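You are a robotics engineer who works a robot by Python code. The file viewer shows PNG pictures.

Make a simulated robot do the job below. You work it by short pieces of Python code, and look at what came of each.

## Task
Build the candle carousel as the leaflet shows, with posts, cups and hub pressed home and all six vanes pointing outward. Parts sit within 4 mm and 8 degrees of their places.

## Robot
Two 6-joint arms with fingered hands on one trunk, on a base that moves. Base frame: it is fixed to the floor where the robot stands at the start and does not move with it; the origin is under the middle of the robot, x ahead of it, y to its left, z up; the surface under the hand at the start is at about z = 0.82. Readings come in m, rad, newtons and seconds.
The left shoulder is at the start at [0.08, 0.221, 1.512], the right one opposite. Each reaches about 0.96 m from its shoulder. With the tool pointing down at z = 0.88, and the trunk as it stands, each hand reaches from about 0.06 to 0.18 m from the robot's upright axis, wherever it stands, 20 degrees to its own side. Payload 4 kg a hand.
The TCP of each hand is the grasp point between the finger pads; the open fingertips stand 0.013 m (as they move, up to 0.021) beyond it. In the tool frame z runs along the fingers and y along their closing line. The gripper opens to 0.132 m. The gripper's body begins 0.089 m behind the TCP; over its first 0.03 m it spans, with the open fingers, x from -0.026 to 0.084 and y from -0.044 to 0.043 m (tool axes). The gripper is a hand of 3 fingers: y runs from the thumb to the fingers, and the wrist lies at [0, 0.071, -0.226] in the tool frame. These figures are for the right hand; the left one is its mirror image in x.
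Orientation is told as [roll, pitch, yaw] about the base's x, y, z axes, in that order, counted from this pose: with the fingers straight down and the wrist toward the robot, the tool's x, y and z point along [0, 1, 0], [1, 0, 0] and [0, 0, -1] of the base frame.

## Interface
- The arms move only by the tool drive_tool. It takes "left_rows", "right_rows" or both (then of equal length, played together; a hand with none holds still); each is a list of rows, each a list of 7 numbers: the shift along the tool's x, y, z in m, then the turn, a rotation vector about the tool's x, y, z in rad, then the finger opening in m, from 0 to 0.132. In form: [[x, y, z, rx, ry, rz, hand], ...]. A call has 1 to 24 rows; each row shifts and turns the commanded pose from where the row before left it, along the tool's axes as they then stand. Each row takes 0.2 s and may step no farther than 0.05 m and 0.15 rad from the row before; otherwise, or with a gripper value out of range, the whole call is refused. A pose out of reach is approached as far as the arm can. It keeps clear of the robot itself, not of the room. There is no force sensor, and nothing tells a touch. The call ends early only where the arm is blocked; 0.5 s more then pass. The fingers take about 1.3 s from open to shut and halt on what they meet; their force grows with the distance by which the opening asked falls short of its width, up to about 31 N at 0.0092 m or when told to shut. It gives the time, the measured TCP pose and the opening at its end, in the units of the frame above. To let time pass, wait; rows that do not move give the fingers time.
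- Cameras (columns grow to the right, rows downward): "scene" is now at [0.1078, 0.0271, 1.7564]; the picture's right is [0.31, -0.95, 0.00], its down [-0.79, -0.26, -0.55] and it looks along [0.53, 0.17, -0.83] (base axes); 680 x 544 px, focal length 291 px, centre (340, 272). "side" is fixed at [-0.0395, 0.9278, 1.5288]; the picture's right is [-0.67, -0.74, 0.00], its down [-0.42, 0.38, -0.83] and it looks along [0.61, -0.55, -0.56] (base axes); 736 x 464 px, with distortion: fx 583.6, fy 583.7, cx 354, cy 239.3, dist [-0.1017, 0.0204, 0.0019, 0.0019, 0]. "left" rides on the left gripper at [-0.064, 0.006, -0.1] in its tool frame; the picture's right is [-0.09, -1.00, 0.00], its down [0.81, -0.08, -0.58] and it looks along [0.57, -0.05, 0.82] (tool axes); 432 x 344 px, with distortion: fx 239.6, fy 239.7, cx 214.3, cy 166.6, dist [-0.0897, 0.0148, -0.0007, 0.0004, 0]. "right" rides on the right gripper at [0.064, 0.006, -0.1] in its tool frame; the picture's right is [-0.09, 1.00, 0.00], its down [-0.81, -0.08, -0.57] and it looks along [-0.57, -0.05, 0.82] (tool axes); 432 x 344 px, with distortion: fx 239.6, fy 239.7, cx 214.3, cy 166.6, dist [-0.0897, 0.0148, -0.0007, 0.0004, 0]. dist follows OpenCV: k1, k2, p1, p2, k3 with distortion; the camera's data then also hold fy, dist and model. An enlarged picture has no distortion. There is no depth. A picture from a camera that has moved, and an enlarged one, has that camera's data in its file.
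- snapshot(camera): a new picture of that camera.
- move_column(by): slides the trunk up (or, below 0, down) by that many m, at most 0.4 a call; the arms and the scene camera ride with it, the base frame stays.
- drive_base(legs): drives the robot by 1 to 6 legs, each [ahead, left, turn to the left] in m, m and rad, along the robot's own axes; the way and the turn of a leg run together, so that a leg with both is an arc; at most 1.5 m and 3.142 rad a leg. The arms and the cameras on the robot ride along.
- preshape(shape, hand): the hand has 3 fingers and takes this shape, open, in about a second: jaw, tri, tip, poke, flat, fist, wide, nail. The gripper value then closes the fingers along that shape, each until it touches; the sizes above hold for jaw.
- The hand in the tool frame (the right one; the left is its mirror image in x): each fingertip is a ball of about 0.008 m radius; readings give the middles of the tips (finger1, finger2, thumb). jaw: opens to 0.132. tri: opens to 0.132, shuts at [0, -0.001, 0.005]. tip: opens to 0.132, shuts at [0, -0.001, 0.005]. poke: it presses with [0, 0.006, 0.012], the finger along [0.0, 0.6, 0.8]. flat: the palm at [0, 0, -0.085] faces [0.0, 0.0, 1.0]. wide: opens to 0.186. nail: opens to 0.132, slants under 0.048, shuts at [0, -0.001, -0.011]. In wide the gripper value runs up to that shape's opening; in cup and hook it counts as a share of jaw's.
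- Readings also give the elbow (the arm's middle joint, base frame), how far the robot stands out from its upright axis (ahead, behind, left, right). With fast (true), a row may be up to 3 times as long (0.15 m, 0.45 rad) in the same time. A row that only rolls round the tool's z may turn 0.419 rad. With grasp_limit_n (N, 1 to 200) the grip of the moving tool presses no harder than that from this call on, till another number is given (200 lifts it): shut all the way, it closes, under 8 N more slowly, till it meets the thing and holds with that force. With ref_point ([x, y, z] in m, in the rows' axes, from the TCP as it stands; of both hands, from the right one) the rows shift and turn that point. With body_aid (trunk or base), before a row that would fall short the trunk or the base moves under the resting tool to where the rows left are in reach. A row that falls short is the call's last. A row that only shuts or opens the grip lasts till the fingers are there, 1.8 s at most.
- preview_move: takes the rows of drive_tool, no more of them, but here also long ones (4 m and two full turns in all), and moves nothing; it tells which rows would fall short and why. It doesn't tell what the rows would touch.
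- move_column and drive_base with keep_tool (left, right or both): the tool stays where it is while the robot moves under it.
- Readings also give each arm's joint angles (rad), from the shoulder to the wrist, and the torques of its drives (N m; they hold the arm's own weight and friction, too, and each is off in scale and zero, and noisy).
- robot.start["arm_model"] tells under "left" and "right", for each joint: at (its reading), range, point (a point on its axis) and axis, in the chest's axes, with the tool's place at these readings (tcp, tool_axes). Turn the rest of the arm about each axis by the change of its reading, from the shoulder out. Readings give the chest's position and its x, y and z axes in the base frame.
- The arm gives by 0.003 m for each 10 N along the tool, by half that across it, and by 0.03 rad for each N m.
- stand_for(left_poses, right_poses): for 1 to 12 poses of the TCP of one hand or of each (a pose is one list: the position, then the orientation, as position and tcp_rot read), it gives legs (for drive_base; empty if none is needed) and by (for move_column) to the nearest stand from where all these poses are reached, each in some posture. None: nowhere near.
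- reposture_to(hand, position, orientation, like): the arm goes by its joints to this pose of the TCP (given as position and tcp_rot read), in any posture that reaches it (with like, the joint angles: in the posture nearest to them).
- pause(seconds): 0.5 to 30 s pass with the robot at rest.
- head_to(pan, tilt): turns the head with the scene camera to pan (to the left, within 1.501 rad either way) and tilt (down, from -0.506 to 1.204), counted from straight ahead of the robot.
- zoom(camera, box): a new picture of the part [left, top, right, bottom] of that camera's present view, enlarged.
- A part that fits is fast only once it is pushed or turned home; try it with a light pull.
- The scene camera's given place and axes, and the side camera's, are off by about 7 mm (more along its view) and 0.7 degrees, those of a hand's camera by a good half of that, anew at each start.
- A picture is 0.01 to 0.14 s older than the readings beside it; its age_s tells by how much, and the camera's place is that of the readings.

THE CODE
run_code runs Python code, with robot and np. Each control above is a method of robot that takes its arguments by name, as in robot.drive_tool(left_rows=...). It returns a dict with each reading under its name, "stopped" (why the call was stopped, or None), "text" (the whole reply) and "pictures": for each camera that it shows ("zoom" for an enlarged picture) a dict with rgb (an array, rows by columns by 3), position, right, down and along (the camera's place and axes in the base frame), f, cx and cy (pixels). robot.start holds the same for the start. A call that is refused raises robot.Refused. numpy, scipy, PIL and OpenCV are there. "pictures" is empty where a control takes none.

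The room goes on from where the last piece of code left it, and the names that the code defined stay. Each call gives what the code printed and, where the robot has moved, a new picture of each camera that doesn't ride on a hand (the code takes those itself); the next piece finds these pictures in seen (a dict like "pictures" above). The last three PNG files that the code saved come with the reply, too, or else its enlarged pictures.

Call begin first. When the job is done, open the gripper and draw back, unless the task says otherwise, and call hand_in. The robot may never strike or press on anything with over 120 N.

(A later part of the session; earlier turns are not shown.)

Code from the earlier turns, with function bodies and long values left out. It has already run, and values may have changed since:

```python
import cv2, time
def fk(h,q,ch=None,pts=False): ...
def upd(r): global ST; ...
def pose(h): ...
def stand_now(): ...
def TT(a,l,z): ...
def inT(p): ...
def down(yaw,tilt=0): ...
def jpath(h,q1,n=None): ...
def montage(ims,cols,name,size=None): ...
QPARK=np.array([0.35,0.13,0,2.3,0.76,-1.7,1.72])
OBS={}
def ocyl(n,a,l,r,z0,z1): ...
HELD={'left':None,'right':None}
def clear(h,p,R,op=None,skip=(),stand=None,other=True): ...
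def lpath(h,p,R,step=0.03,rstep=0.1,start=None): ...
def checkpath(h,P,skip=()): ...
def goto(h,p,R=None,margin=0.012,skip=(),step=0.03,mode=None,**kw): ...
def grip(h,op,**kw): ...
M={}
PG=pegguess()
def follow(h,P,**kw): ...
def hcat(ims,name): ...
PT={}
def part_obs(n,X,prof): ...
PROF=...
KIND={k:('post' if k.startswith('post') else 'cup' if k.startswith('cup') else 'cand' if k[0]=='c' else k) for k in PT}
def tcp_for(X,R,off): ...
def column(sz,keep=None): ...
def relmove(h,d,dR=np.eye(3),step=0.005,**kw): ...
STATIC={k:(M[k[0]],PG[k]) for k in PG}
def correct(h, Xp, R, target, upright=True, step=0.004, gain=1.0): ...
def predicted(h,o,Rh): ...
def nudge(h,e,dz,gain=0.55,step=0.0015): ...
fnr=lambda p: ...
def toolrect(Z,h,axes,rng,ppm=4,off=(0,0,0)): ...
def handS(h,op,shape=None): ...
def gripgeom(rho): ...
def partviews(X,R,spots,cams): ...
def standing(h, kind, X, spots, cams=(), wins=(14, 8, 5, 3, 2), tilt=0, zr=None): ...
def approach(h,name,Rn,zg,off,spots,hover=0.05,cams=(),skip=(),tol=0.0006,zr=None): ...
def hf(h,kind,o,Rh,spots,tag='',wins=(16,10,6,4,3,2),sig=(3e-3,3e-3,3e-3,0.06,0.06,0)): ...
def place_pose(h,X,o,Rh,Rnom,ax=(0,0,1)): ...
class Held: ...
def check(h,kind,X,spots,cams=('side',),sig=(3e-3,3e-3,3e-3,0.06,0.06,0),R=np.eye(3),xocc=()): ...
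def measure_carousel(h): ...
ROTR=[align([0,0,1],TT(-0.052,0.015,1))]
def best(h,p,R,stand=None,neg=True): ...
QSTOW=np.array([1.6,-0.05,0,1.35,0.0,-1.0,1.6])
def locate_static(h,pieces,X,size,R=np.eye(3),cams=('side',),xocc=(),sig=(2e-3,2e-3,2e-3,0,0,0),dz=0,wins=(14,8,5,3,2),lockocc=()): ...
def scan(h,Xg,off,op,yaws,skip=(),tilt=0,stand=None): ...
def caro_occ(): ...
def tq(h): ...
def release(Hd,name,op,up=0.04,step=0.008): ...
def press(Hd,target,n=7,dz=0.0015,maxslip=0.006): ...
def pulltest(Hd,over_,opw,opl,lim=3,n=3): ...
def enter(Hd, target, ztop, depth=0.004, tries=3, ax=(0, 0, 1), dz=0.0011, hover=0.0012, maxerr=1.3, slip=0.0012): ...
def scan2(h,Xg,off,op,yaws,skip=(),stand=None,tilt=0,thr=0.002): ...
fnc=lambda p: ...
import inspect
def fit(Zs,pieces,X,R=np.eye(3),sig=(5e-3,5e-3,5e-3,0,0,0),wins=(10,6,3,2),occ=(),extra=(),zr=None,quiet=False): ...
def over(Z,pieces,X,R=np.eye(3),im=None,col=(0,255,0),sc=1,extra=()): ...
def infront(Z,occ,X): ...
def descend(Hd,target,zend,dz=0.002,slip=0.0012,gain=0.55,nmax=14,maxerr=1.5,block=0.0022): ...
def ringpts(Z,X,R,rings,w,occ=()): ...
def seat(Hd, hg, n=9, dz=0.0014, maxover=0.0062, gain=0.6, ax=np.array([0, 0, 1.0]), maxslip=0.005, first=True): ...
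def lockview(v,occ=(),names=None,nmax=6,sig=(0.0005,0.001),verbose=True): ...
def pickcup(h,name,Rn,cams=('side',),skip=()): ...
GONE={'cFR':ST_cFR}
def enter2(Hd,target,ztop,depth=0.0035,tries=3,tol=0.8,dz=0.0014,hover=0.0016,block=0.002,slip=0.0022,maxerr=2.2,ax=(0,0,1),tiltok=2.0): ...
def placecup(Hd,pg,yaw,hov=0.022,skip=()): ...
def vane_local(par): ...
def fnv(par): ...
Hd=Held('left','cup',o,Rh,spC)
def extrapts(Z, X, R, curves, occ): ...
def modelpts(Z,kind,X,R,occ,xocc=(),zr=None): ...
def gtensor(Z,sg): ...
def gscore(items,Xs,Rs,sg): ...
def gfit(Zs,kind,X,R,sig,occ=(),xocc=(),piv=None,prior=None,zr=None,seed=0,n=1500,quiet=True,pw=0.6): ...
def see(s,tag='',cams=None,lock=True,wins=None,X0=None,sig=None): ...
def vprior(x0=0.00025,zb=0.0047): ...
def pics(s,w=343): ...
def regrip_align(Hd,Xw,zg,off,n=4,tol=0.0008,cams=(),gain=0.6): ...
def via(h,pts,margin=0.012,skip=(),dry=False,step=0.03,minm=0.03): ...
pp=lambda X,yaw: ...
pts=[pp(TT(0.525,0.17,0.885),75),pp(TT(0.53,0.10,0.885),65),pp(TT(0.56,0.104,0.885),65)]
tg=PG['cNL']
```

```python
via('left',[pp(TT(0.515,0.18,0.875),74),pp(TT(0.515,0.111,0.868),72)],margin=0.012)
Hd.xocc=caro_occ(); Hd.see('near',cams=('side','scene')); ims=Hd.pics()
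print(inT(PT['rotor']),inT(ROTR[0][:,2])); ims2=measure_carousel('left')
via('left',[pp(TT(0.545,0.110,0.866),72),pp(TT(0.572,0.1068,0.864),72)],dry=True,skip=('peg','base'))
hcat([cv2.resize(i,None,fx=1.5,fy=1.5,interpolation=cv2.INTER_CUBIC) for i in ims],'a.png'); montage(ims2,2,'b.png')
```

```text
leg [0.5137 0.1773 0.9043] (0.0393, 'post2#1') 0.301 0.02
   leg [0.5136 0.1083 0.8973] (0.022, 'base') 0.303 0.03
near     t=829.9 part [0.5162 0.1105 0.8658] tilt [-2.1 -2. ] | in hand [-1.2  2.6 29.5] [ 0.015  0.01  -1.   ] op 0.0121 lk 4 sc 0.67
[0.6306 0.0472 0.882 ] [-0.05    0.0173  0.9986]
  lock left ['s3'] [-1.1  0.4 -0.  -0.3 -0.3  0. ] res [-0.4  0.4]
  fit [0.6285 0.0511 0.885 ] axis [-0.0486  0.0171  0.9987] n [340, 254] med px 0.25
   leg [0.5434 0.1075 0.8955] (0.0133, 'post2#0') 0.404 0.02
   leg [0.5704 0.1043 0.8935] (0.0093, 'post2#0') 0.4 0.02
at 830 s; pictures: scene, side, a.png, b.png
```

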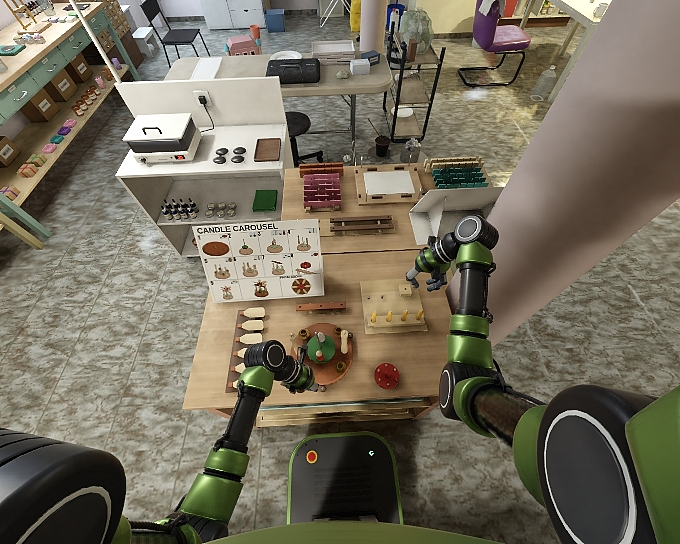

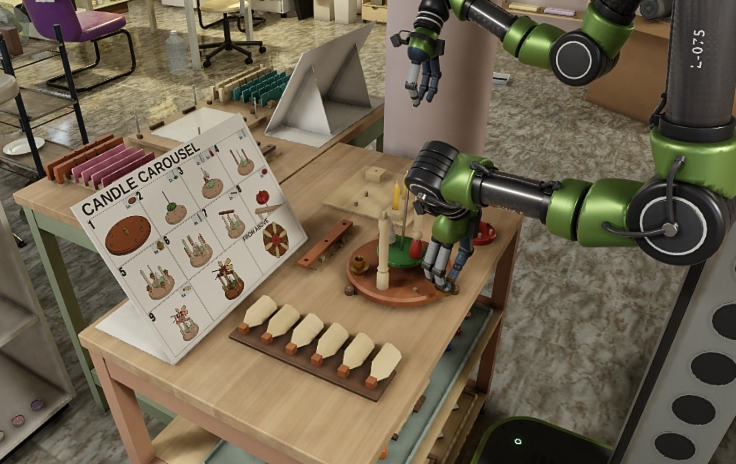

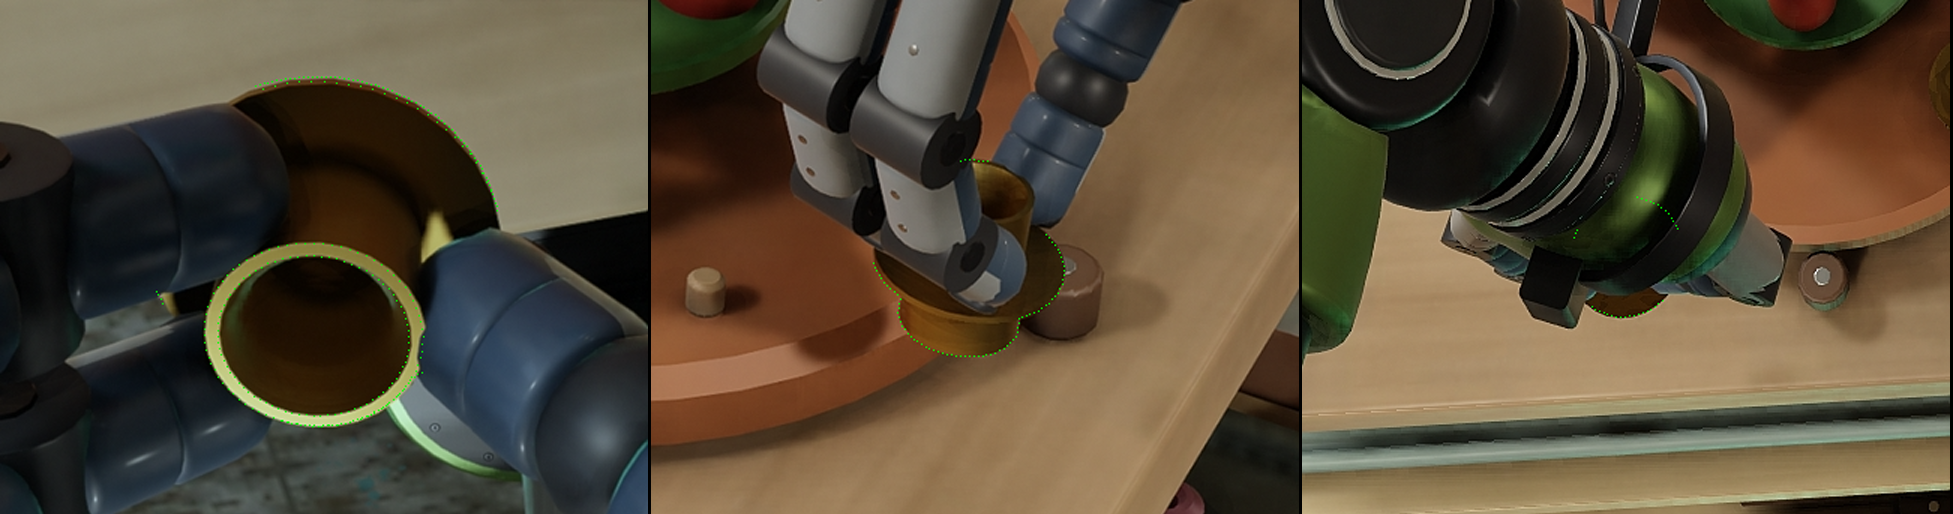

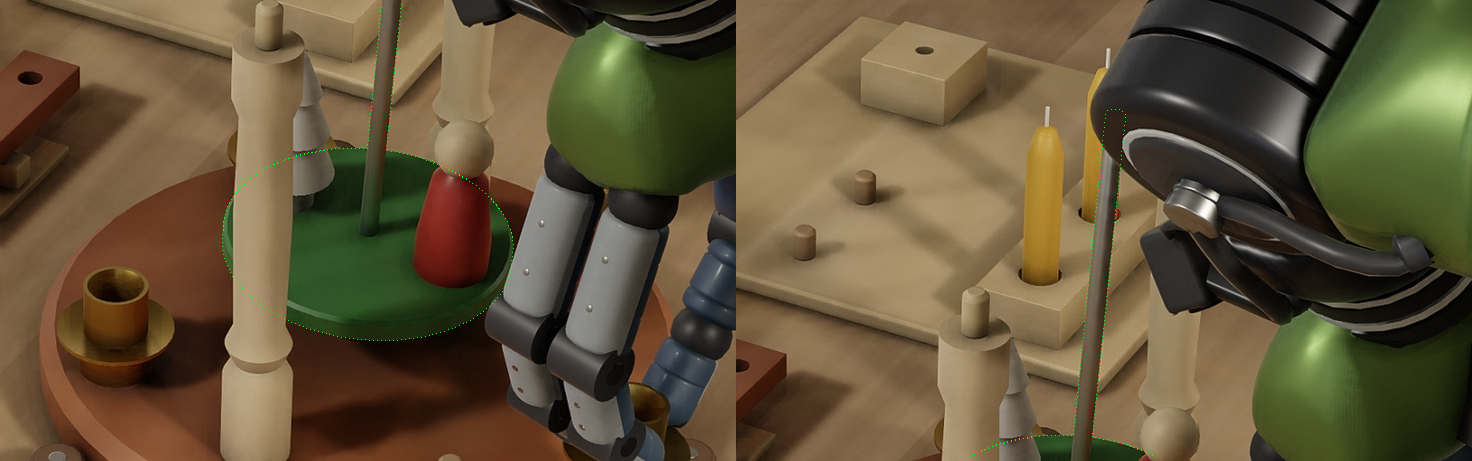

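```python
def set_rotor(X,R):
    PT['rotor']=X; ROTR[0]=R
    for k in [k for k in OBS if k.startswith('rotor#')]: OBS.pop(k)
    a,l,z=inT(X); ocyl('rotor#0',a,l,0.047,z-0.01,z+0.002)
    for i in range(6):
        a,l,z=inT(X+R[:,2]*0.0252*(i+0.5)); ocyl(f'rotor#s{i}',a,l,0.0036,z-0.0126,z+0.0126)
set_rotor(TT(0.6306,0.0472,0.882),ROTR[0])
Hd.cams=('side',); Hd.see('near')
print([(yw,)+tuple(f'{c[0]*1000:.0f}{c[1][:7]}' for c in clear('left',*pp(tg+[0,0,0.005],yw),op=0.022,skip=('peg','base','table'))[:2]) for yw in range(60,80,2)])
via('left',[pp(TT(0.545,0.109,0.866),68),pp(TT(0.571,0.1065,0.864),68)],margin=0.008,skip=('peg','base'),step=0.015)
GONE['cNL']=STATIC.pop('cNL')
Hd.see('hover'); print(clear('left',*pose('left'),skip=('peg','base','table')))
Hd.to(tg+[0,0,0.005],down(68),step=0.006,margin=0.003,skip=('peg','base')); Hd.see('hover')
ok=enter2(Hd,tg,0.8514,tries=2); print(ok,clear('left',*pose('left'),skip=('peg','base','table')))
hcat([cv2.resize(i,None,fx=1.5,fy=1.5,interpolation=cv2.INTER_CUBIC) for i in Hd.pics()],'a.png')
```

```text
near     t=829.9 part [0.5164 0.1105 0.8658] tilt [-2.5 -2. ] | in hand [-1.3  2.6 29.5] [ 0.022  0.008 -1.   ] op 0.0121 lk 1 sc 0.69
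[(60, '6rotor#s', '6rotor#s'), (62, '8rotor#s', '9rotor#s'), (64, '11rotor#s', '12rotor#s'), (66, '13post2#0', '13rotor#s'), (68, '14post2#0', '16rotor#s'), (70, '12post2#0', '18rotor#0'), (72, '10post2#0', '16post2#1'), (74, '8post2#0', '14post2#1'), (76, '6post2#0', '12post2#1'), (78, '3post2#0', '10post2#1')]
   leg [0.5433 0.1066 0.8955] (0.0137, 'rotor#s5') 0.357 0.03
   leg [0.5693 0.1041 0.8935] (0.0124, 'rotor#s5') 0.354 0.02
hover    t=831.9 part [0.5697 0.1075 0.864 ] tilt [2.6 0.3] | in hand [ 0.3  2.4 29.9] [-0.015  0.027 -1.   ] op 0.0129 lk 1 sc 0.69
[(0.0141, 'post2#0'), (0.0167, 'rotor#s4'), (0.0172, 'rotor#s5')]
hover    t=832.9 part [0.5721 0.1059 0.8566] tilt [ 0.  -0.3] | in hand [ 0.2  2.2 29.7] [-0.016  0.023 -1.   ] op 0.0128 lk 1 sc 0.67
centre   t=833.7 part [0.5723 0.1058 0.8549] tilt [1.5 0.7] | in hand [ 0.8  1.9 30.2] [-0.033  0.048 -0.998] op 0.0123 lk 1 sc 0.68
centre   t=834.5 part [0.5725 0.1044 0.8522] tilt [0.6 0.2] | in hand [ 0.3  2.1 29.8] [-0.022  0.034 -0.999] op 0.0122 lk 0 sc 0.68
centre   t=835.3 part [0.5721 0.1069 0.8536] tilt [ 1.2 -1.5] | in hand [ 1.   2.5 30.1] [-0.043  0.01  -0.999] op 0.0127 lk 1 sc 0.68
down     t=836.1 part [0.5722 0.1062 0.8511] tilt [-0.1 -2.2] | in hand [ 0.7  2.9 31. ] [-0.026 -0.011 -1.   ] op 0.012 lk 0 sc 0.69
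down     t=836.9 part [0.5719 0.1058 0.8505] tilt [ 1.  -0.3] | in hand [ 0.8  2.3 30.4] [-0.031  0.028 -0.999] op 0.013 lk 0 sc 0.68
down     t=837.7 part [0.572  0.1058 0.8496] tilt [2.4 1. ] | in hand [ 0.9  1.2 29.7] [-0.045  0.059 -0.997] op 0.0129 lk 0 sc 0.68
down     t=838.2 part [0.5716 0.1068 0.8492] tilt [ 0.7 -0.4] | in hand [ 0.5  2.1 30. ] [-0.027  0.025 -0.999] op 0.0136 lk 1 sc 0.68
down     t=838.9 part [0.5724 0.106  0.8473] tilt [ 0.5 -1.3] | in hand [ 0.7  2.4 29.8] [-0.03  0.01 -1.  ] op 0.0137 lk 0 sc 0.67
   entry there
True [(0.0132, 'rotor#s4'), (0.014, 'rotor#s3'), (0.015, 'post2#0')]
at 839 s; pictures: scene, side, a.png
```

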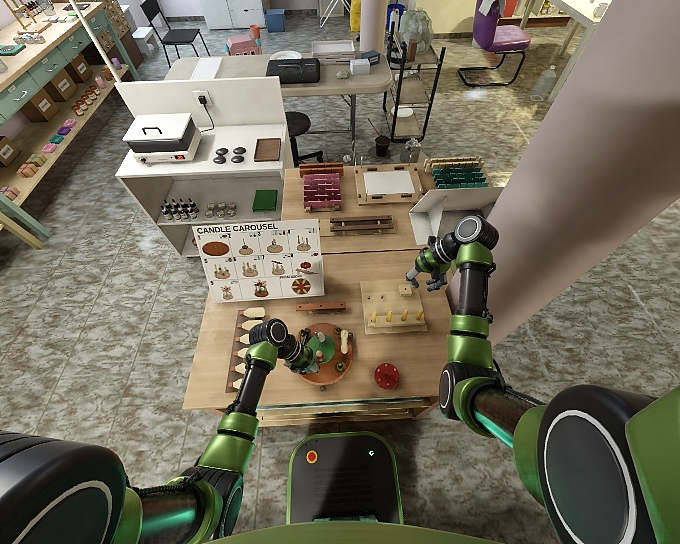

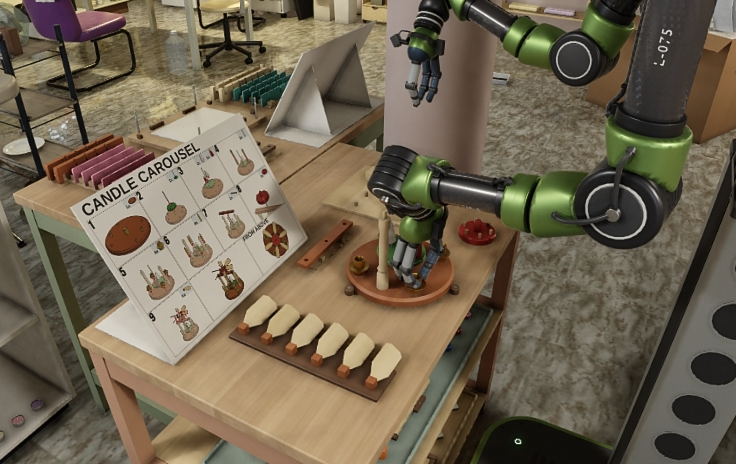

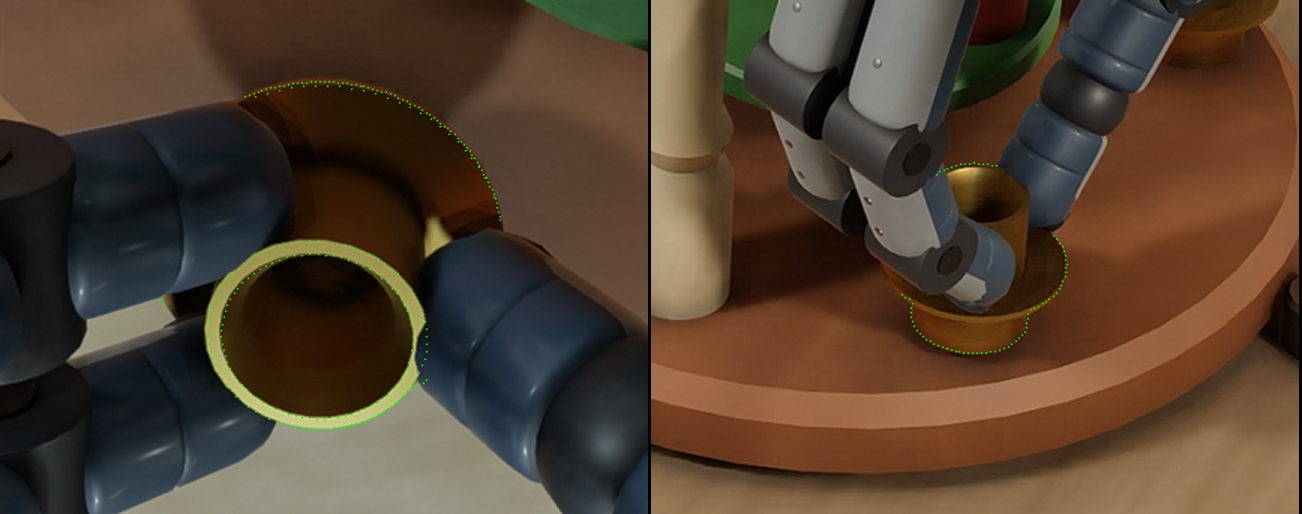

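```python
def pulltest(Hd,over_,opw,opl,lim=3,n=4):
    X0=(Hd.X.copy(),Hd.R.copy()); Hd.prior=None
    if over_>0.001: relmove(Hd.h,[0,0,over_],step=0.002)
    grip(Hd.h,opw,grasp_limit_n=200); grip(Hd.h,opl,grasp_limit_n=lim); upd(robot.pause(seconds=0.5)); Hd.see('light',X0=X0); z0=Hd.X[2]; t0=Hd.t[2]
    for i in range(n):
        relmove(Hd.h,[0,0,0.002],step=0.002); Hd.see('pull',X0=(Hd.X+[0,0,0.0007],Hd.R))
        if Hd.X[2]>z0+0.0012: break
    print('   hand rose %.1f mm, part rose %.1f mm'%((Hd.t[2]-t0)*1000,(Hd.X[2]-z0)*1000)); return Hd.X[2]-z0<0.001
ov=seat(Hd,0.024,n=13,maxover=0.0065,gain=0.4); fast=False
if Hd.X[2]<0.8452 and ov>0.005:
    fast=pulltest(Hd,ov-0.001,0.021,0.012,lim=3,n=4); print(fast)
hcat([cv2.resize(i,None,fx=1.5,fy=1.5,interpolation=cv2.INTER_CUBIC) for i in Hd.pics()],'a.png')
```

```text
seat     t=839.7 part [0.5722 0.1061 0.846 ] tilt [ 1.  -0.7] | in hand [ 0.9  2.2 30.5] [-0.034  0.024 -0.999] op 0.0136 lk 0 sc 0.69
      overtravel mm 0.7 [7.77 3.86]
seat     t=840.5 part [0.572  0.1057 0.8437] tilt [ 0.1 -1.1] | in hand [ 0.7  2.3 30.8] [-0.021  0.01  -1.   ] op 0.0135 lk 0 sc 0.67
      overtravel mm 0.1 [6.79 4.1 ]
seat     t=841.3 part [0.5724 0.1061 0.8434] tilt [ 1.3 -0.7] | in hand [ 1.   1.7 30.1] [-0.04   0.025 -0.999] op 0.0138 lk 0 sc 0.68
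      overtravel mm 0.6 [6.69 3.87]
seat     t=841.9 part [0.5725 0.1058 0.8435] tilt [ 1.  -0.4] | in hand [ 0.9  1.9 29.6] [-0.033  0.03  -0.999] op 0.0139 lk 0 sc 0.68
      overtravel mm 1.5 [3.67 3.37]
seat     t=842.4 part [0.5724 0.1058 0.8435] tilt [ 1.1 -0.3] | in hand [ 1.   1.9 29.4] [-0.035  0.03  -0.999] op 0.0135 lk 0 sc 0.68
      overtravel mm 2.8 [4.9  2.65]
seat     t=843.2 part [0.5725 0.1057 0.8432] tilt [ 1.1 -0.7] | in hand [ 1.   2.  28.9] [-0.037  0.021 -0.999] op 0.0152 lk 0 sc 0.68
      overtravel mm 3.3 [4.02 1.8 ]
seat     t=844.0 part [0.5725 0.1058 0.8431] tilt [ 1.2 -1. ] | in hand [ 1.   2.6 28.8] [-0.041  0.016 -0.999] op 0.0146 lk 0 sc 0.68
      overtravel mm 4.5 [2.04 0.77]
seat     t=844.4 part [0.5725 0.1052 0.8434] tilt [-0.7 -0.3] | in hand [-0.1  2.7 28.4] [-0.006  0.014 -1.   ] op 0.0144 lk 0 sc 0.67
      overtravel mm 5.8 [2.26 0.71]
seat     t=844.9 part [0.5726 0.1054 0.8433] tilt [-0.9 -0.3] | in hand [-0.1  3.2 28.3] [-0.003  0.012 -1.   ] op 0.0144 lk 0 sc 0.68
      overtravel mm 7.1 [ 0.94 -1.59]
light    t=848.7 part [0.5722 0.1066 0.8437] tilt [ 0.7 -0.6] | in hand [-0.3  2.  28.1] [-0.029  0.025 -0.999] op 0.0144 lk 0 sc 0.68
pull     t=849.2 part [0.5721 0.1065 0.8437] tilt [ 0.7 -0.4] | in hand [-0.3  2.3 28.3] [-0.027  0.027 -0.999] op 0.0141 lk 0 sc 0.69
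pull     t=849.8 part [0.5723 0.1064 0.8435] tilt [ 1.7 -0.5] | in hand [-0.2  1.9 29.1] [-0.044  0.028 -0.999] op 0.0133 lk 0 sc 0.68
pull     t=850.4 part [0.5724 0.1055 0.8435] tilt [1.1 0. ] | in hand [-0.3  1.5 31.6] [-0.031  0.034 -0.999] op 0.0127 lk 0 sc 0.68
pull     t=851.1 part [0.5722 0.1065 0.844 ] tilt [1.5 0.5] | in hand [-0.1  1.6 33.8] [-0.033  0.044 -0.998] op 0.0121 lk 1 sc 0.66
   hand rose 6.1 mm, part rose 0.3 mm
True
at 851 s; pictures: scene, side, a.png
```

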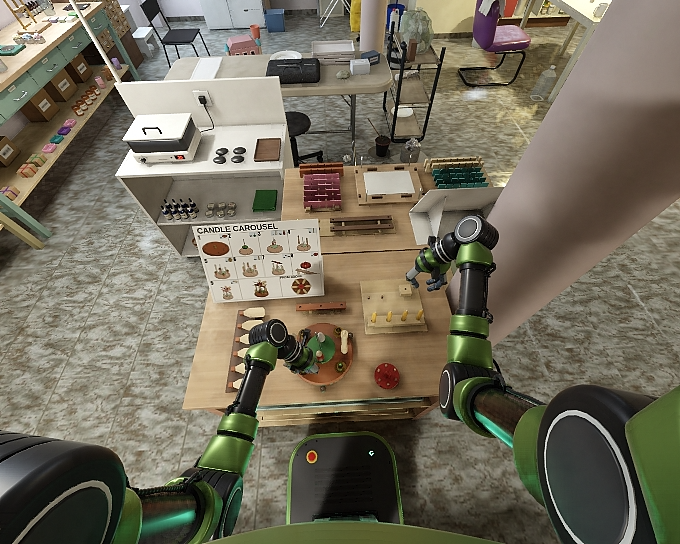

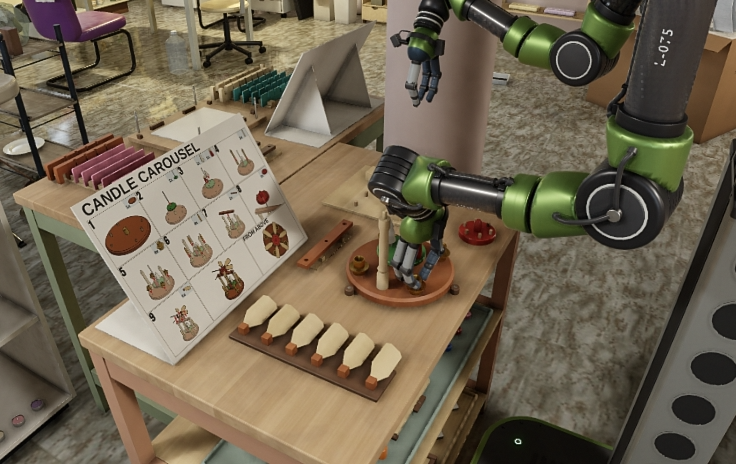

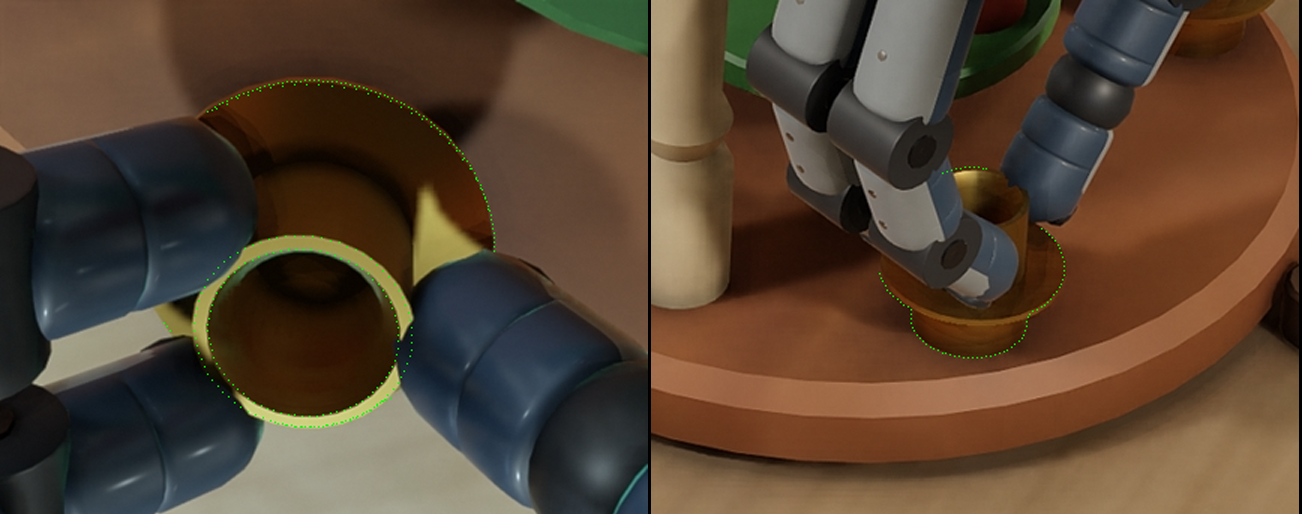

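```python
grip('left',0.022,grasp_limit_n=200); HELD['left']=None; relmove('left',[0,0,0.022],step=0.008)
PT['cup1']=TT(0.5722,0.1062,0.8436); part_obs('cup1',PT['cup1'],PROF['cup'])
t_,R_=pose('left'); print(inT(t_))
via('left',[(TT(0.545,0.107,0.905),down(68)),(TT(0.51,0.11,0.91),down(70)),(TT(0.515,0.2,0.92),down(80)),(TT(0.66,0.28,0.98),down(110))],margin=0.008)
p_,R_=fk('left',QPARK); goto('left',p_,R_)
print(checkpath('left',jpath('left',QSTOW)))
follow('left',jpath('left',QSTOW))
for p in M['cand']: print(np.round([np.hypot(p[0,0],p[0,1]),p[0,2],np.hypot(p[-1,0],p[-1,1]),p[-1,2]],4))
print(OBS['tray'],OBS['rack'])
```

```text
[0.5705 0.1053 0.8996]
   leg [0.545 0.107 0.905] (0.0123, 'cup1#1') 0.345 0.02
   leg [0.51 0.11 0.91] (0.0185, 'cup1#1') 0.345 0.02
   leg [0.515 0.2   0.92 ] (0.0336, 'post2#1') 0.234 0.03
   leg [0.66 0.28 0.98] (0.0591, 'post2#0') 0.232 0.02
((0.2022, 'table'), np.float64(0.25), np.float64(0.05), 0.2831)
[ 0.007 -0.06   0.007 -0.012]
[ 0.007 -0.012  0.004 -0.002]
[ 0.004  -0.002   0.0015  0.    ]
[0.0007 0.     0.0007 0.009 ]
('b', array([ 0.7 , -0.33,  0.82]), array([ 0.9  , -0.105,  0.828])) ('b', array([ 0.713, -0.32 ,  0.82 ]), array([ 0.749, -0.115,  0.847]))
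at 866 s; pictures: scene, side
```

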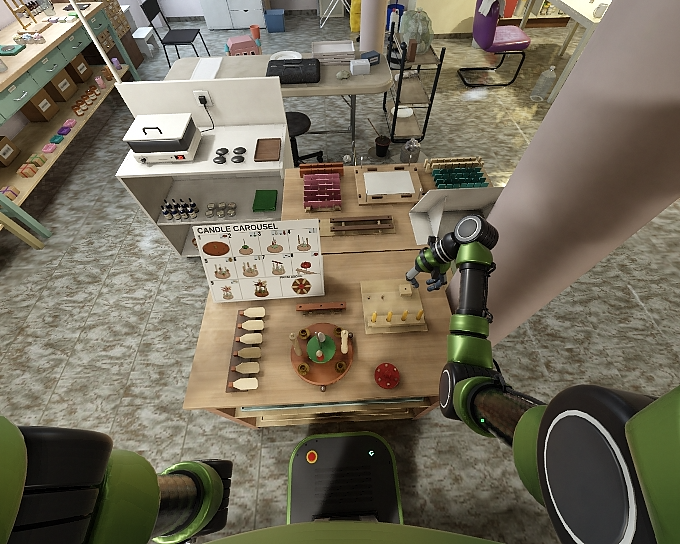

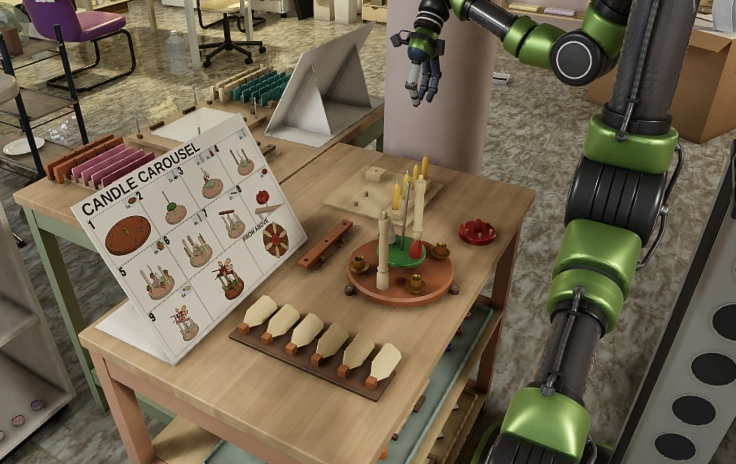

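```python
print(gripgeom(0.0153))
offK=np.array([0.0002,0.0029,0.0047]); x,y,hd,s0=stand_now()
for nm in ('c1','c2','c4'):
    print(nm); scan2('right',PT[nm]+[0,0,-0.02],offK,0.024,range(-160,0,10),skip=(nm,),stand=(x,y,hd,1.55))
CUPAT={'cFR':'cup4','cNR':'cup3','cFL':'cup2','cNL':'cup1'}
for pg in CUPAT:
    print(pg)
    for z in (0.92,0.945): scan2('right',np.r_[PG[pg][:2],z],offK,0.018,range(-150,-20,10),stand=(x,y,hd,1.57))
```

```text
(np.float64(0.008191575211733824), np.float64(0.0029042123941330888))
c1
   right -160:0.12/22c2#0,31c2#1 -150:0.38/19c2#0,26c2#1 -140:0.61/13c2#0,19c2#1 -130:0.78/7c2#0,13c2#1 -90:0.53/4c2#0,7c2#1 -50:0.16/6c2#0,12c2#1 -40:0.10/12c2#0,19c2#1 -30:0.04/18c2#0,25c2#1 -20:-0.00/22c2#0,31c2#1 -10:-0.04/25c2#0,34rack
c2
   right -160:0.29/23c3#0,31c3#1 -150:0.54/19c3#0,26c3#1 -140:0.75/13c3#0,19c3#1 -130:0.84/7c3#0,13c3#1 -50:0.11/6c3#0,12c3#1 -40:0.05/13c3#0,19c3#1 -30:-0.00/18c3#0,25c3#1 -20:-0.04/22c3#0,31c3#1 -10:-0.07/26c3#0,33c1#0
c4
   right -160:0.61/34c3#0,34rack -150:0.82/29c3#0,34rack -140:0.85/23c3#0,29c3#1 -130:0.74/17c3#0,23c3#1 -120:0.63/10c3#0,15c3#1 -110:0.52/4c3#0,8c3#1 -70:0.16/4c3#0,8c3#1 -60:0.09/10c3#0,16c3#1 -50:0.04/17c3#0,23c3#1 -40:-0.01/23c3#0,29c3#1 -30:-0.04/29c3#0,34rack -20:-0.06/34rack,34c3#0 -10:-0.07/33c3#0,34rack
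cFR
   right -130:0.45/3post1#0,13post1#1 -120:0.59/10post1#0,18post1#1 -110:0.64/18post1#0,24post1#1 -100:0.70/24tree#1,24tree#2 -90:0.68/18tree#2,19tree#1 -80:0.57/12tree#2,16tree#1 -70:0.47/9tree#2,14tree#1 -60:0.37/8tree#2,13tree#1 -50:0.28/10tree#2,14tree#1 -40:0.19/14tree#2,17tree#1 -30:0.11/20tree#2,21post1#0
   right -130:0.42/3post1#0,10post1#1 -120:0.58/11post1#0,18post1#1 -110:0.63/18post1#0,25post1#1 -100:0.69/24post1#0,29tree#2 -90:0.62/25tree#2,28post1#0 -80:0.52/22tree#2,30post1#0 -70:0.41/20tree#2,30tree#1 -60:0.31/19tree#2,30tree#1 -50:0.21/21tree#2,27rotor#s -40:0.13/23tree#2,27rotor#s -30:0.05/21post1#0,27tree#2
cNR
   right -150:0.03/21post1#0,24fig#1 -140:-0.03/18fig#1,20rotor#s -130:0.25/14fig#1,18rotor#s -120:0.50/12fig#1,15post1#1 -110:0.62/12post1#1,12fig#1 -100:0.58/11post1#1,14fig#1 -90:0.54/14post1#1,18fig#1 -80:0.51/19post1#1,24fig#1 -70:0.49/18post1#0,24rotor#s -60:0.39/11post1#0,13rotor#s
   right -150:0.02/22post1#0,24rotor#s -140:-0.03/20rotor#s,20rotor#s -130:0.23/18rotor#s,19rotor#s -120:0.47/20rotor#s,21rotor#s -110:0.63/24fig#1,25rotor#s -100:0.59/26fig#1,31post1#0 -90:0.54/28fig#1,28post1#0 -80:0.51/24post1#0,32fig#1 -70:0.44/19post1#0,25post1#1 -60:0.33/11post1#0,18post1#1 -50:0.22/3post1#0,10post1#1
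cFL
   right -150:0.10/12post2#0,16tree#2 -140:-0.11/12tree#2,16tree#1 -130:0.17/12tree#2,16tree#1 -120:0.42/14tree#2,18tree#1 -110:0.65/13tree#2,17tree#1 -100:0.83/12tree#2,16tree#1 -90:0.87/13tree#2,16tree#1 -80:0.77/17tree#2,18tree#1 -70:0.67/22tree#1,22tree#2 -60:0.57/20post2#0,26post2#1 -50:0.48/12post2#0,20post2#1 -40:0.39/4post2#0,14post2#1
   right -150:0.09/12post2#0,18post2#1 -140:-0.11/19post2#0,22tree#2 -130:0.15/23tree#2,25post2#0 -120:0.39/25tree#2,26rotor#s -110:0.61/24tree#2,29rotor#s -100:0.80/22tree#2,33tree#1 -90:0.80/23tree#2,32tree#1 -80:0.70/24tree#2,33tree#1 -70:0.60/28tree#2,28post2#0 -60:0.50/20post2#0,27post2#1 -50:0.41/12post2#0,19post2#1 -40:0.32/4post2#0,11post2#1
cNL
   right -110:0.37/13rotor#s,18fig#1 -100:0.37/13fig#1,23post2#1 -90:0.38/10fig#1,16post2#1 -80:0.39/10fig#1,12post2#1 -70:0.41/11post2#1,11fig#1 -60:0.44/12fig#1,13post2#1 -50:0.46/10fig#1,18post2#1 -40:0.36/10fig#1,19post2#0 -30:0.27/12post2#0,12fig#1
   right -140:0.08/4post2#0,12post2#1 -130:-0.11/12rotor#s,12post2#0 -120:0.15/16rotor#s,20post2#0 -110:0.38/23rotor#s,26fig#1 -100:0.38/24fig#1,33rotor#s -90:0.38/23fig#1,29rotor#s -80:0.39/23rotor#s,23fig#1 -70:0.41/18rotor#s,20rotor#s -60:0.44/17rotor#s,19rotor#s -50:0.41/19rotor#s,21rotor#s -40:0.30/18rotor#s,19post2#0 -30:0.21/12post2#0,17rotor#s
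at 866 s; pictures: none, as the robot has not moved
```

```python
spK=[(-0.012,0.035),(-0.05,0.035)]
def line_up(h,name,Rn,zg,off,spots,op,hover=0.04,cams=('side',),skip=(),sig=(1.5e-3,1.5e-3,0.7e-3,0.025,0.025,0),R0_=np.eye(3),tol=0.0008,margin=0.008,zr=None,gain=0.6,xocc=()):
    kind=KIND[name]; X=PT[name].copy(); grip(h,op,grasp_limit_n=200)
    goto(h,tcp_for(X+[0,0,zg+hover],Rn,off),Rn,skip=skip,margin=margin)
    t,Rm=pose(h); Hd=Held(h,kind,Rm.T@(X-t),Rm.T@R0_,spots); Hd.cams=cams; Hd.zr=zr; Hd.xocc=xocc
    Hd.see('hover',X0=(X,R0_),sig=sig); HELD[h]=None
    goto(h,tcp_for(Hd.X+Hd.R[:,2]*zg,Rn,off),Rn,skip=(name,)+tuple(skip),step=0.008,margin=0.002)
    for i in range(4):
        Hd.see('align',X0=(Hd.X,Hd.R),sig=np.array(sig)*0.6); HELD[h]=None
        e=Hd.X+Hd.R[:,2]*zg-(Hd.t+Hd.Rm@off); print('    err',inT(e)*1000)
        if np.linalg.norm(e*[1,1,0.6])<tol or i==3: break
        relmove(h,e*gain)
    Hd.e=e; return Hd
goto('right',TT(0.74,-0.17,0.99),down(-140))
Hd=line_up('right','c1',down(-145),-0.02,offK,spK,0.024,hover=0.045)
montage([cv2.resize(i,None,fx=1.3,fy=1.3,interpolation=cv2.INTER_CUBIC) for i in Hd.pics()],2,'a.png')
```

```text
hover    t=870.1 part [ 0.7313 -0.1381  0.9097] tilt [-0.3  0.4] | in hand [ 2.4  3.9 29.9] [-0.011  0.    -1.   ] op 0.0235 lk 1 sc 0.67
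Traceback (most recent call last):
  File "code162", line 15, in <module>
    Hd=line_up('right','c1',down(-145),-0.02,offK,spK,0.024,hover=0.045)
  File "code162", line 9, in line_up
    Hd.see('align',X0=(Hd.X,Hd.R),sig=np.array(sig)*0.6); HELD[h]=None
    ~~~~~~^^^^^^^^^^^^^^^^^^^^^^^^^^^^^^^^^^^^^^^^^^^^^^
  File "code150", line 56, in see
    pr=getattr(s,'prior',None); sg=sig or getattr(s,'sig',(0.8e-3,0.8e-3,0.8e-3,0.03,0.03,s.yaw))
                                   ^^^^^^^^^^^^^^^^^^^^^^^^^^^^^^^^^^^^^^^^^^^^^^^^^^^^^^^^^^^^^^
ValueError: The truth value of an array with more than one element is ambiguous. Use a.any() or a.all()
at 872 s; pictures: scene, side, 4140_zoom.png, 4142_zoom.png, 4143_zoom.png
```

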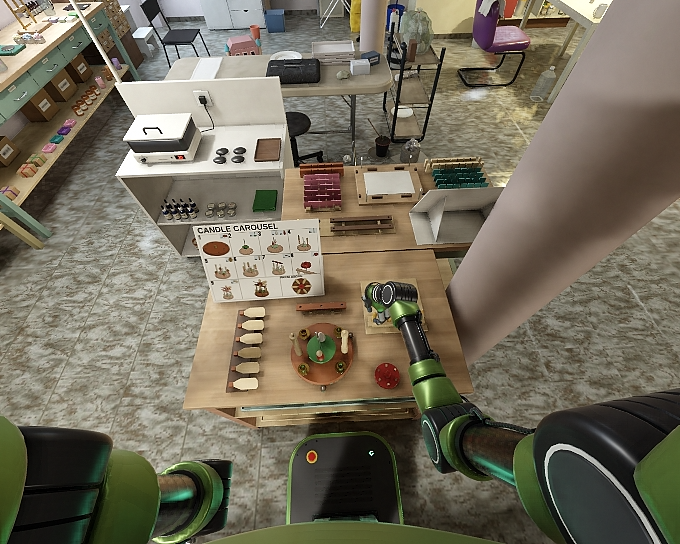

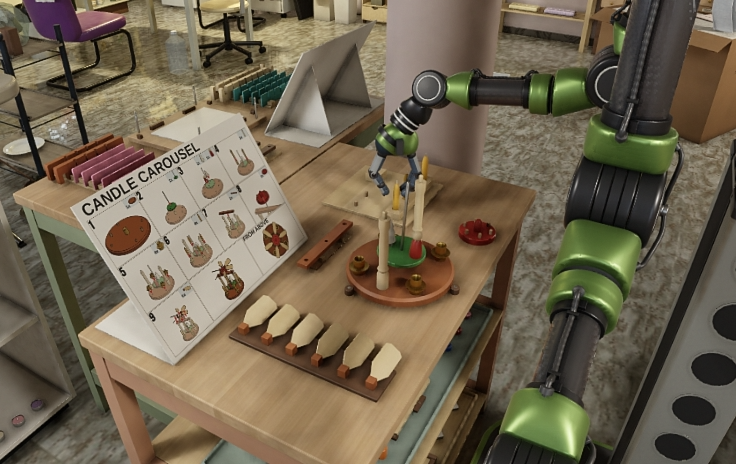

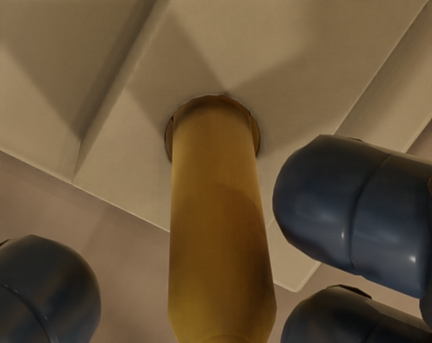

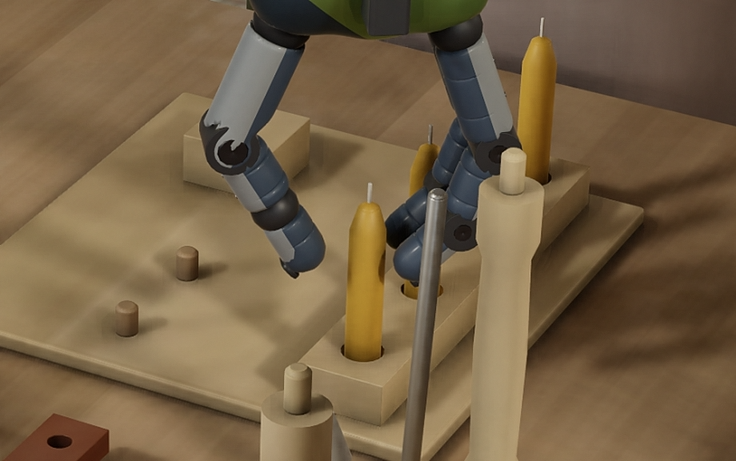

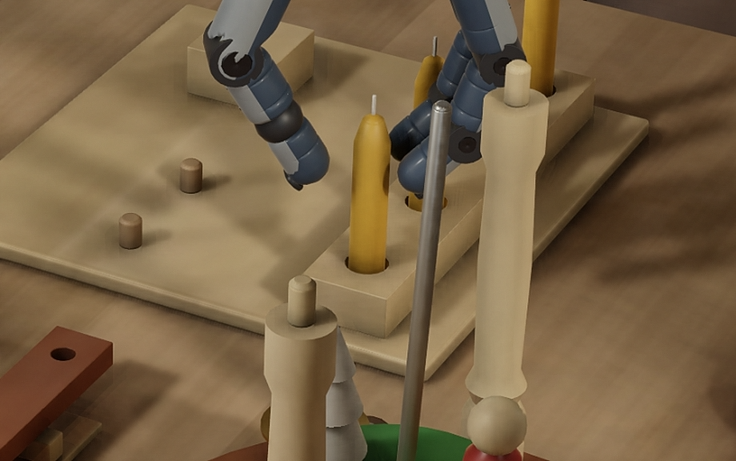

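```python
LU=inspect.getsource(line_up).replace("sig=np.array(sig)*0.6","sig=tuple(np.array(sig)*0.6)"); exec(LU)
t_,Rm_=pose('right'); X_=TT(0.7313,-0.1381,0.9097)
Hd=Held('right','cand',Rm_.T@(X_-t_),Rm_.T,spK); Hd.xocc=caro_occ()
regrip_align(Hd,X_,-0.02,offK,cams=('side',))
grip('right',0.013,grasp_limit_n=200); grip('right',0.004,grasp_limit_n=10); upd(robot.pause(seconds=0.4))
Hd.see('closed')
for i in range(2):
    relmove('right',[0,0,0.015],step=0.005); Hd.see('lift')
montage([cv2.resize(i,None,fx=1.3,fy=1.3,interpolation=cv2.INTER_CUBIC) for i in Hd.pics()],2,'a.png')
```

```text
align    t=871.6 part [ 0.7315 -0.138   0.9097] tilt [-0.2  0.4] | in hand [  1.1   4.3 -13.8] [-0.01  -0.002 -1.   ] op 0.0235 lk 1 sc 0.66
    err [-0.5815 -1.7128 -1.4621]
align    t=872.2 part [ 0.7314 -0.1381  0.9096] tilt [-0.2  0.4] | in hand [  1.    2.9 -15.8] [-0.012 -0.002 -1.   ] op 0.0235 lk 1 sc 0.66
    err [ 0.5704 -0.9137  0.4597]
align    t=872.6 part [ 0.7315 -0.1379  0.9097] tilt [-0.3  0.8] | in hand [ -0.6   3.4 -14.9] [-0.018 -0.003 -1.   ] op 0.0235 lk 1 sc 0.66
    err [-0.6659  0.0207 -0.4024]
Traceback (most recent call last):
  File "code163", line 5, in <module>
    grip('right',0.013,grasp_limit_n=200); grip('right',0.004,grasp_limit_n=10); upd(robot.pause(seconds=0.4))
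                                                                                     ~~~~~~~~~~~^^^^^^^^^^^^^
Refused: 0.4 is not a number from 0.5 to 30
at 874 s; pictures: scene, side, 4164_zoom.png, 4166_zoom.png, 4167_zoom.png
```

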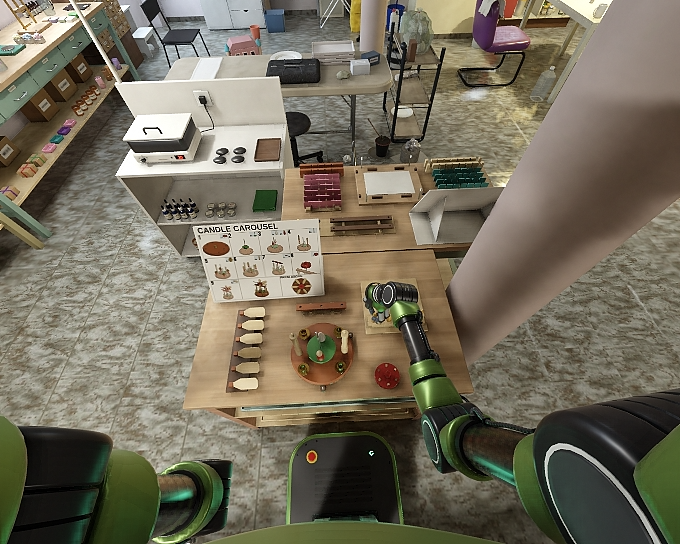

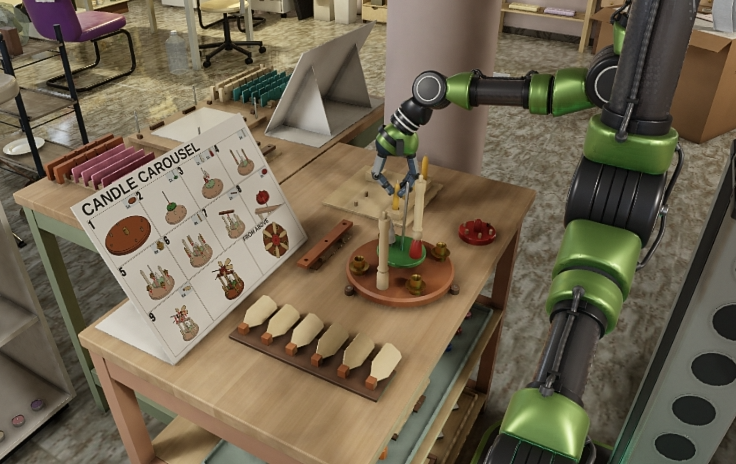

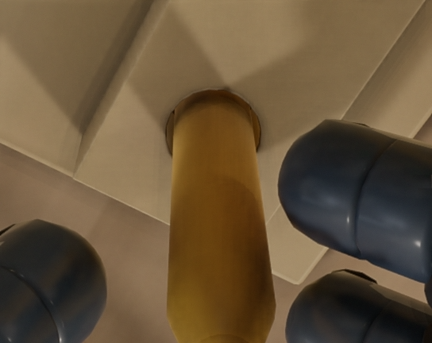

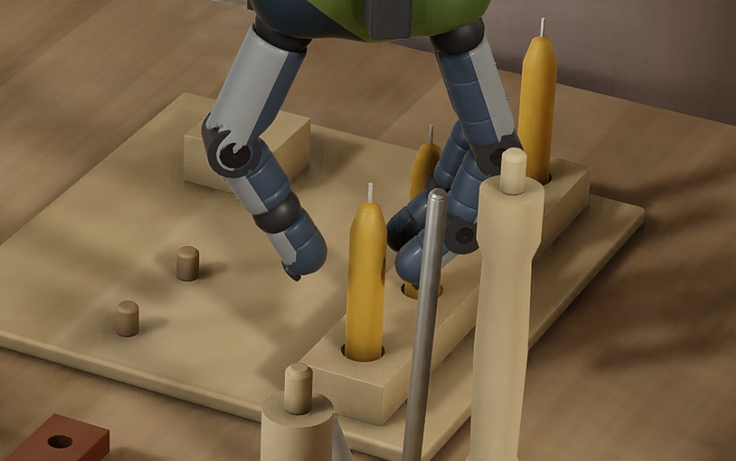

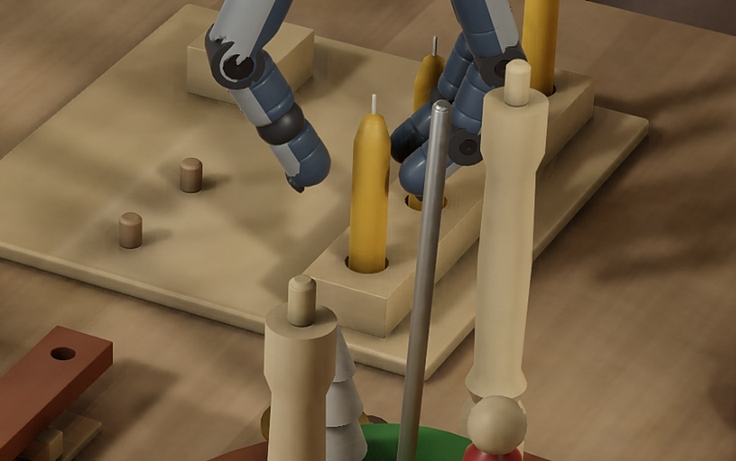

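```python
upd(robot.pause(seconds=0.5)); Hd.see('closed')
for i in range(2):
    relmove('right',[0,0,0.016],step=0.005); Hd.see('lift')
montage([cv2.resize(i,None,fx=1.3,fy=1.3,interpolation=cv2.INTER_CUBIC) for i in Hd.pics()],2,'a.png')
```

```text
closed   t=874.7 part [ 0.7297 -0.1386  0.9103] tilt [-2.7 -0.2] | in hand [ -1.1   5.1 -15.3] [-0.027  0.042 -0.999] op 0.0092 lk 1 sc 0.58
lift     t=875.9 part [ 0.7291 -0.1393  0.9264] tilt [-3.  -2.1] | in hand [ -0.6   5.5 -15.5] [-0.003  0.063 -0.998] op 0.0092 lk 1 sc 0.54
lift     t=877.1 part [ 0.7302 -0.139   0.9425] tilt [-3.8 -1.2] | in hand [ -0.2   5.6 -16.2] [-0.025  0.066 -0.998] op 0.0091 lk 1 sc 0.54
at 877 s; pictures: scene, side, a.png
```

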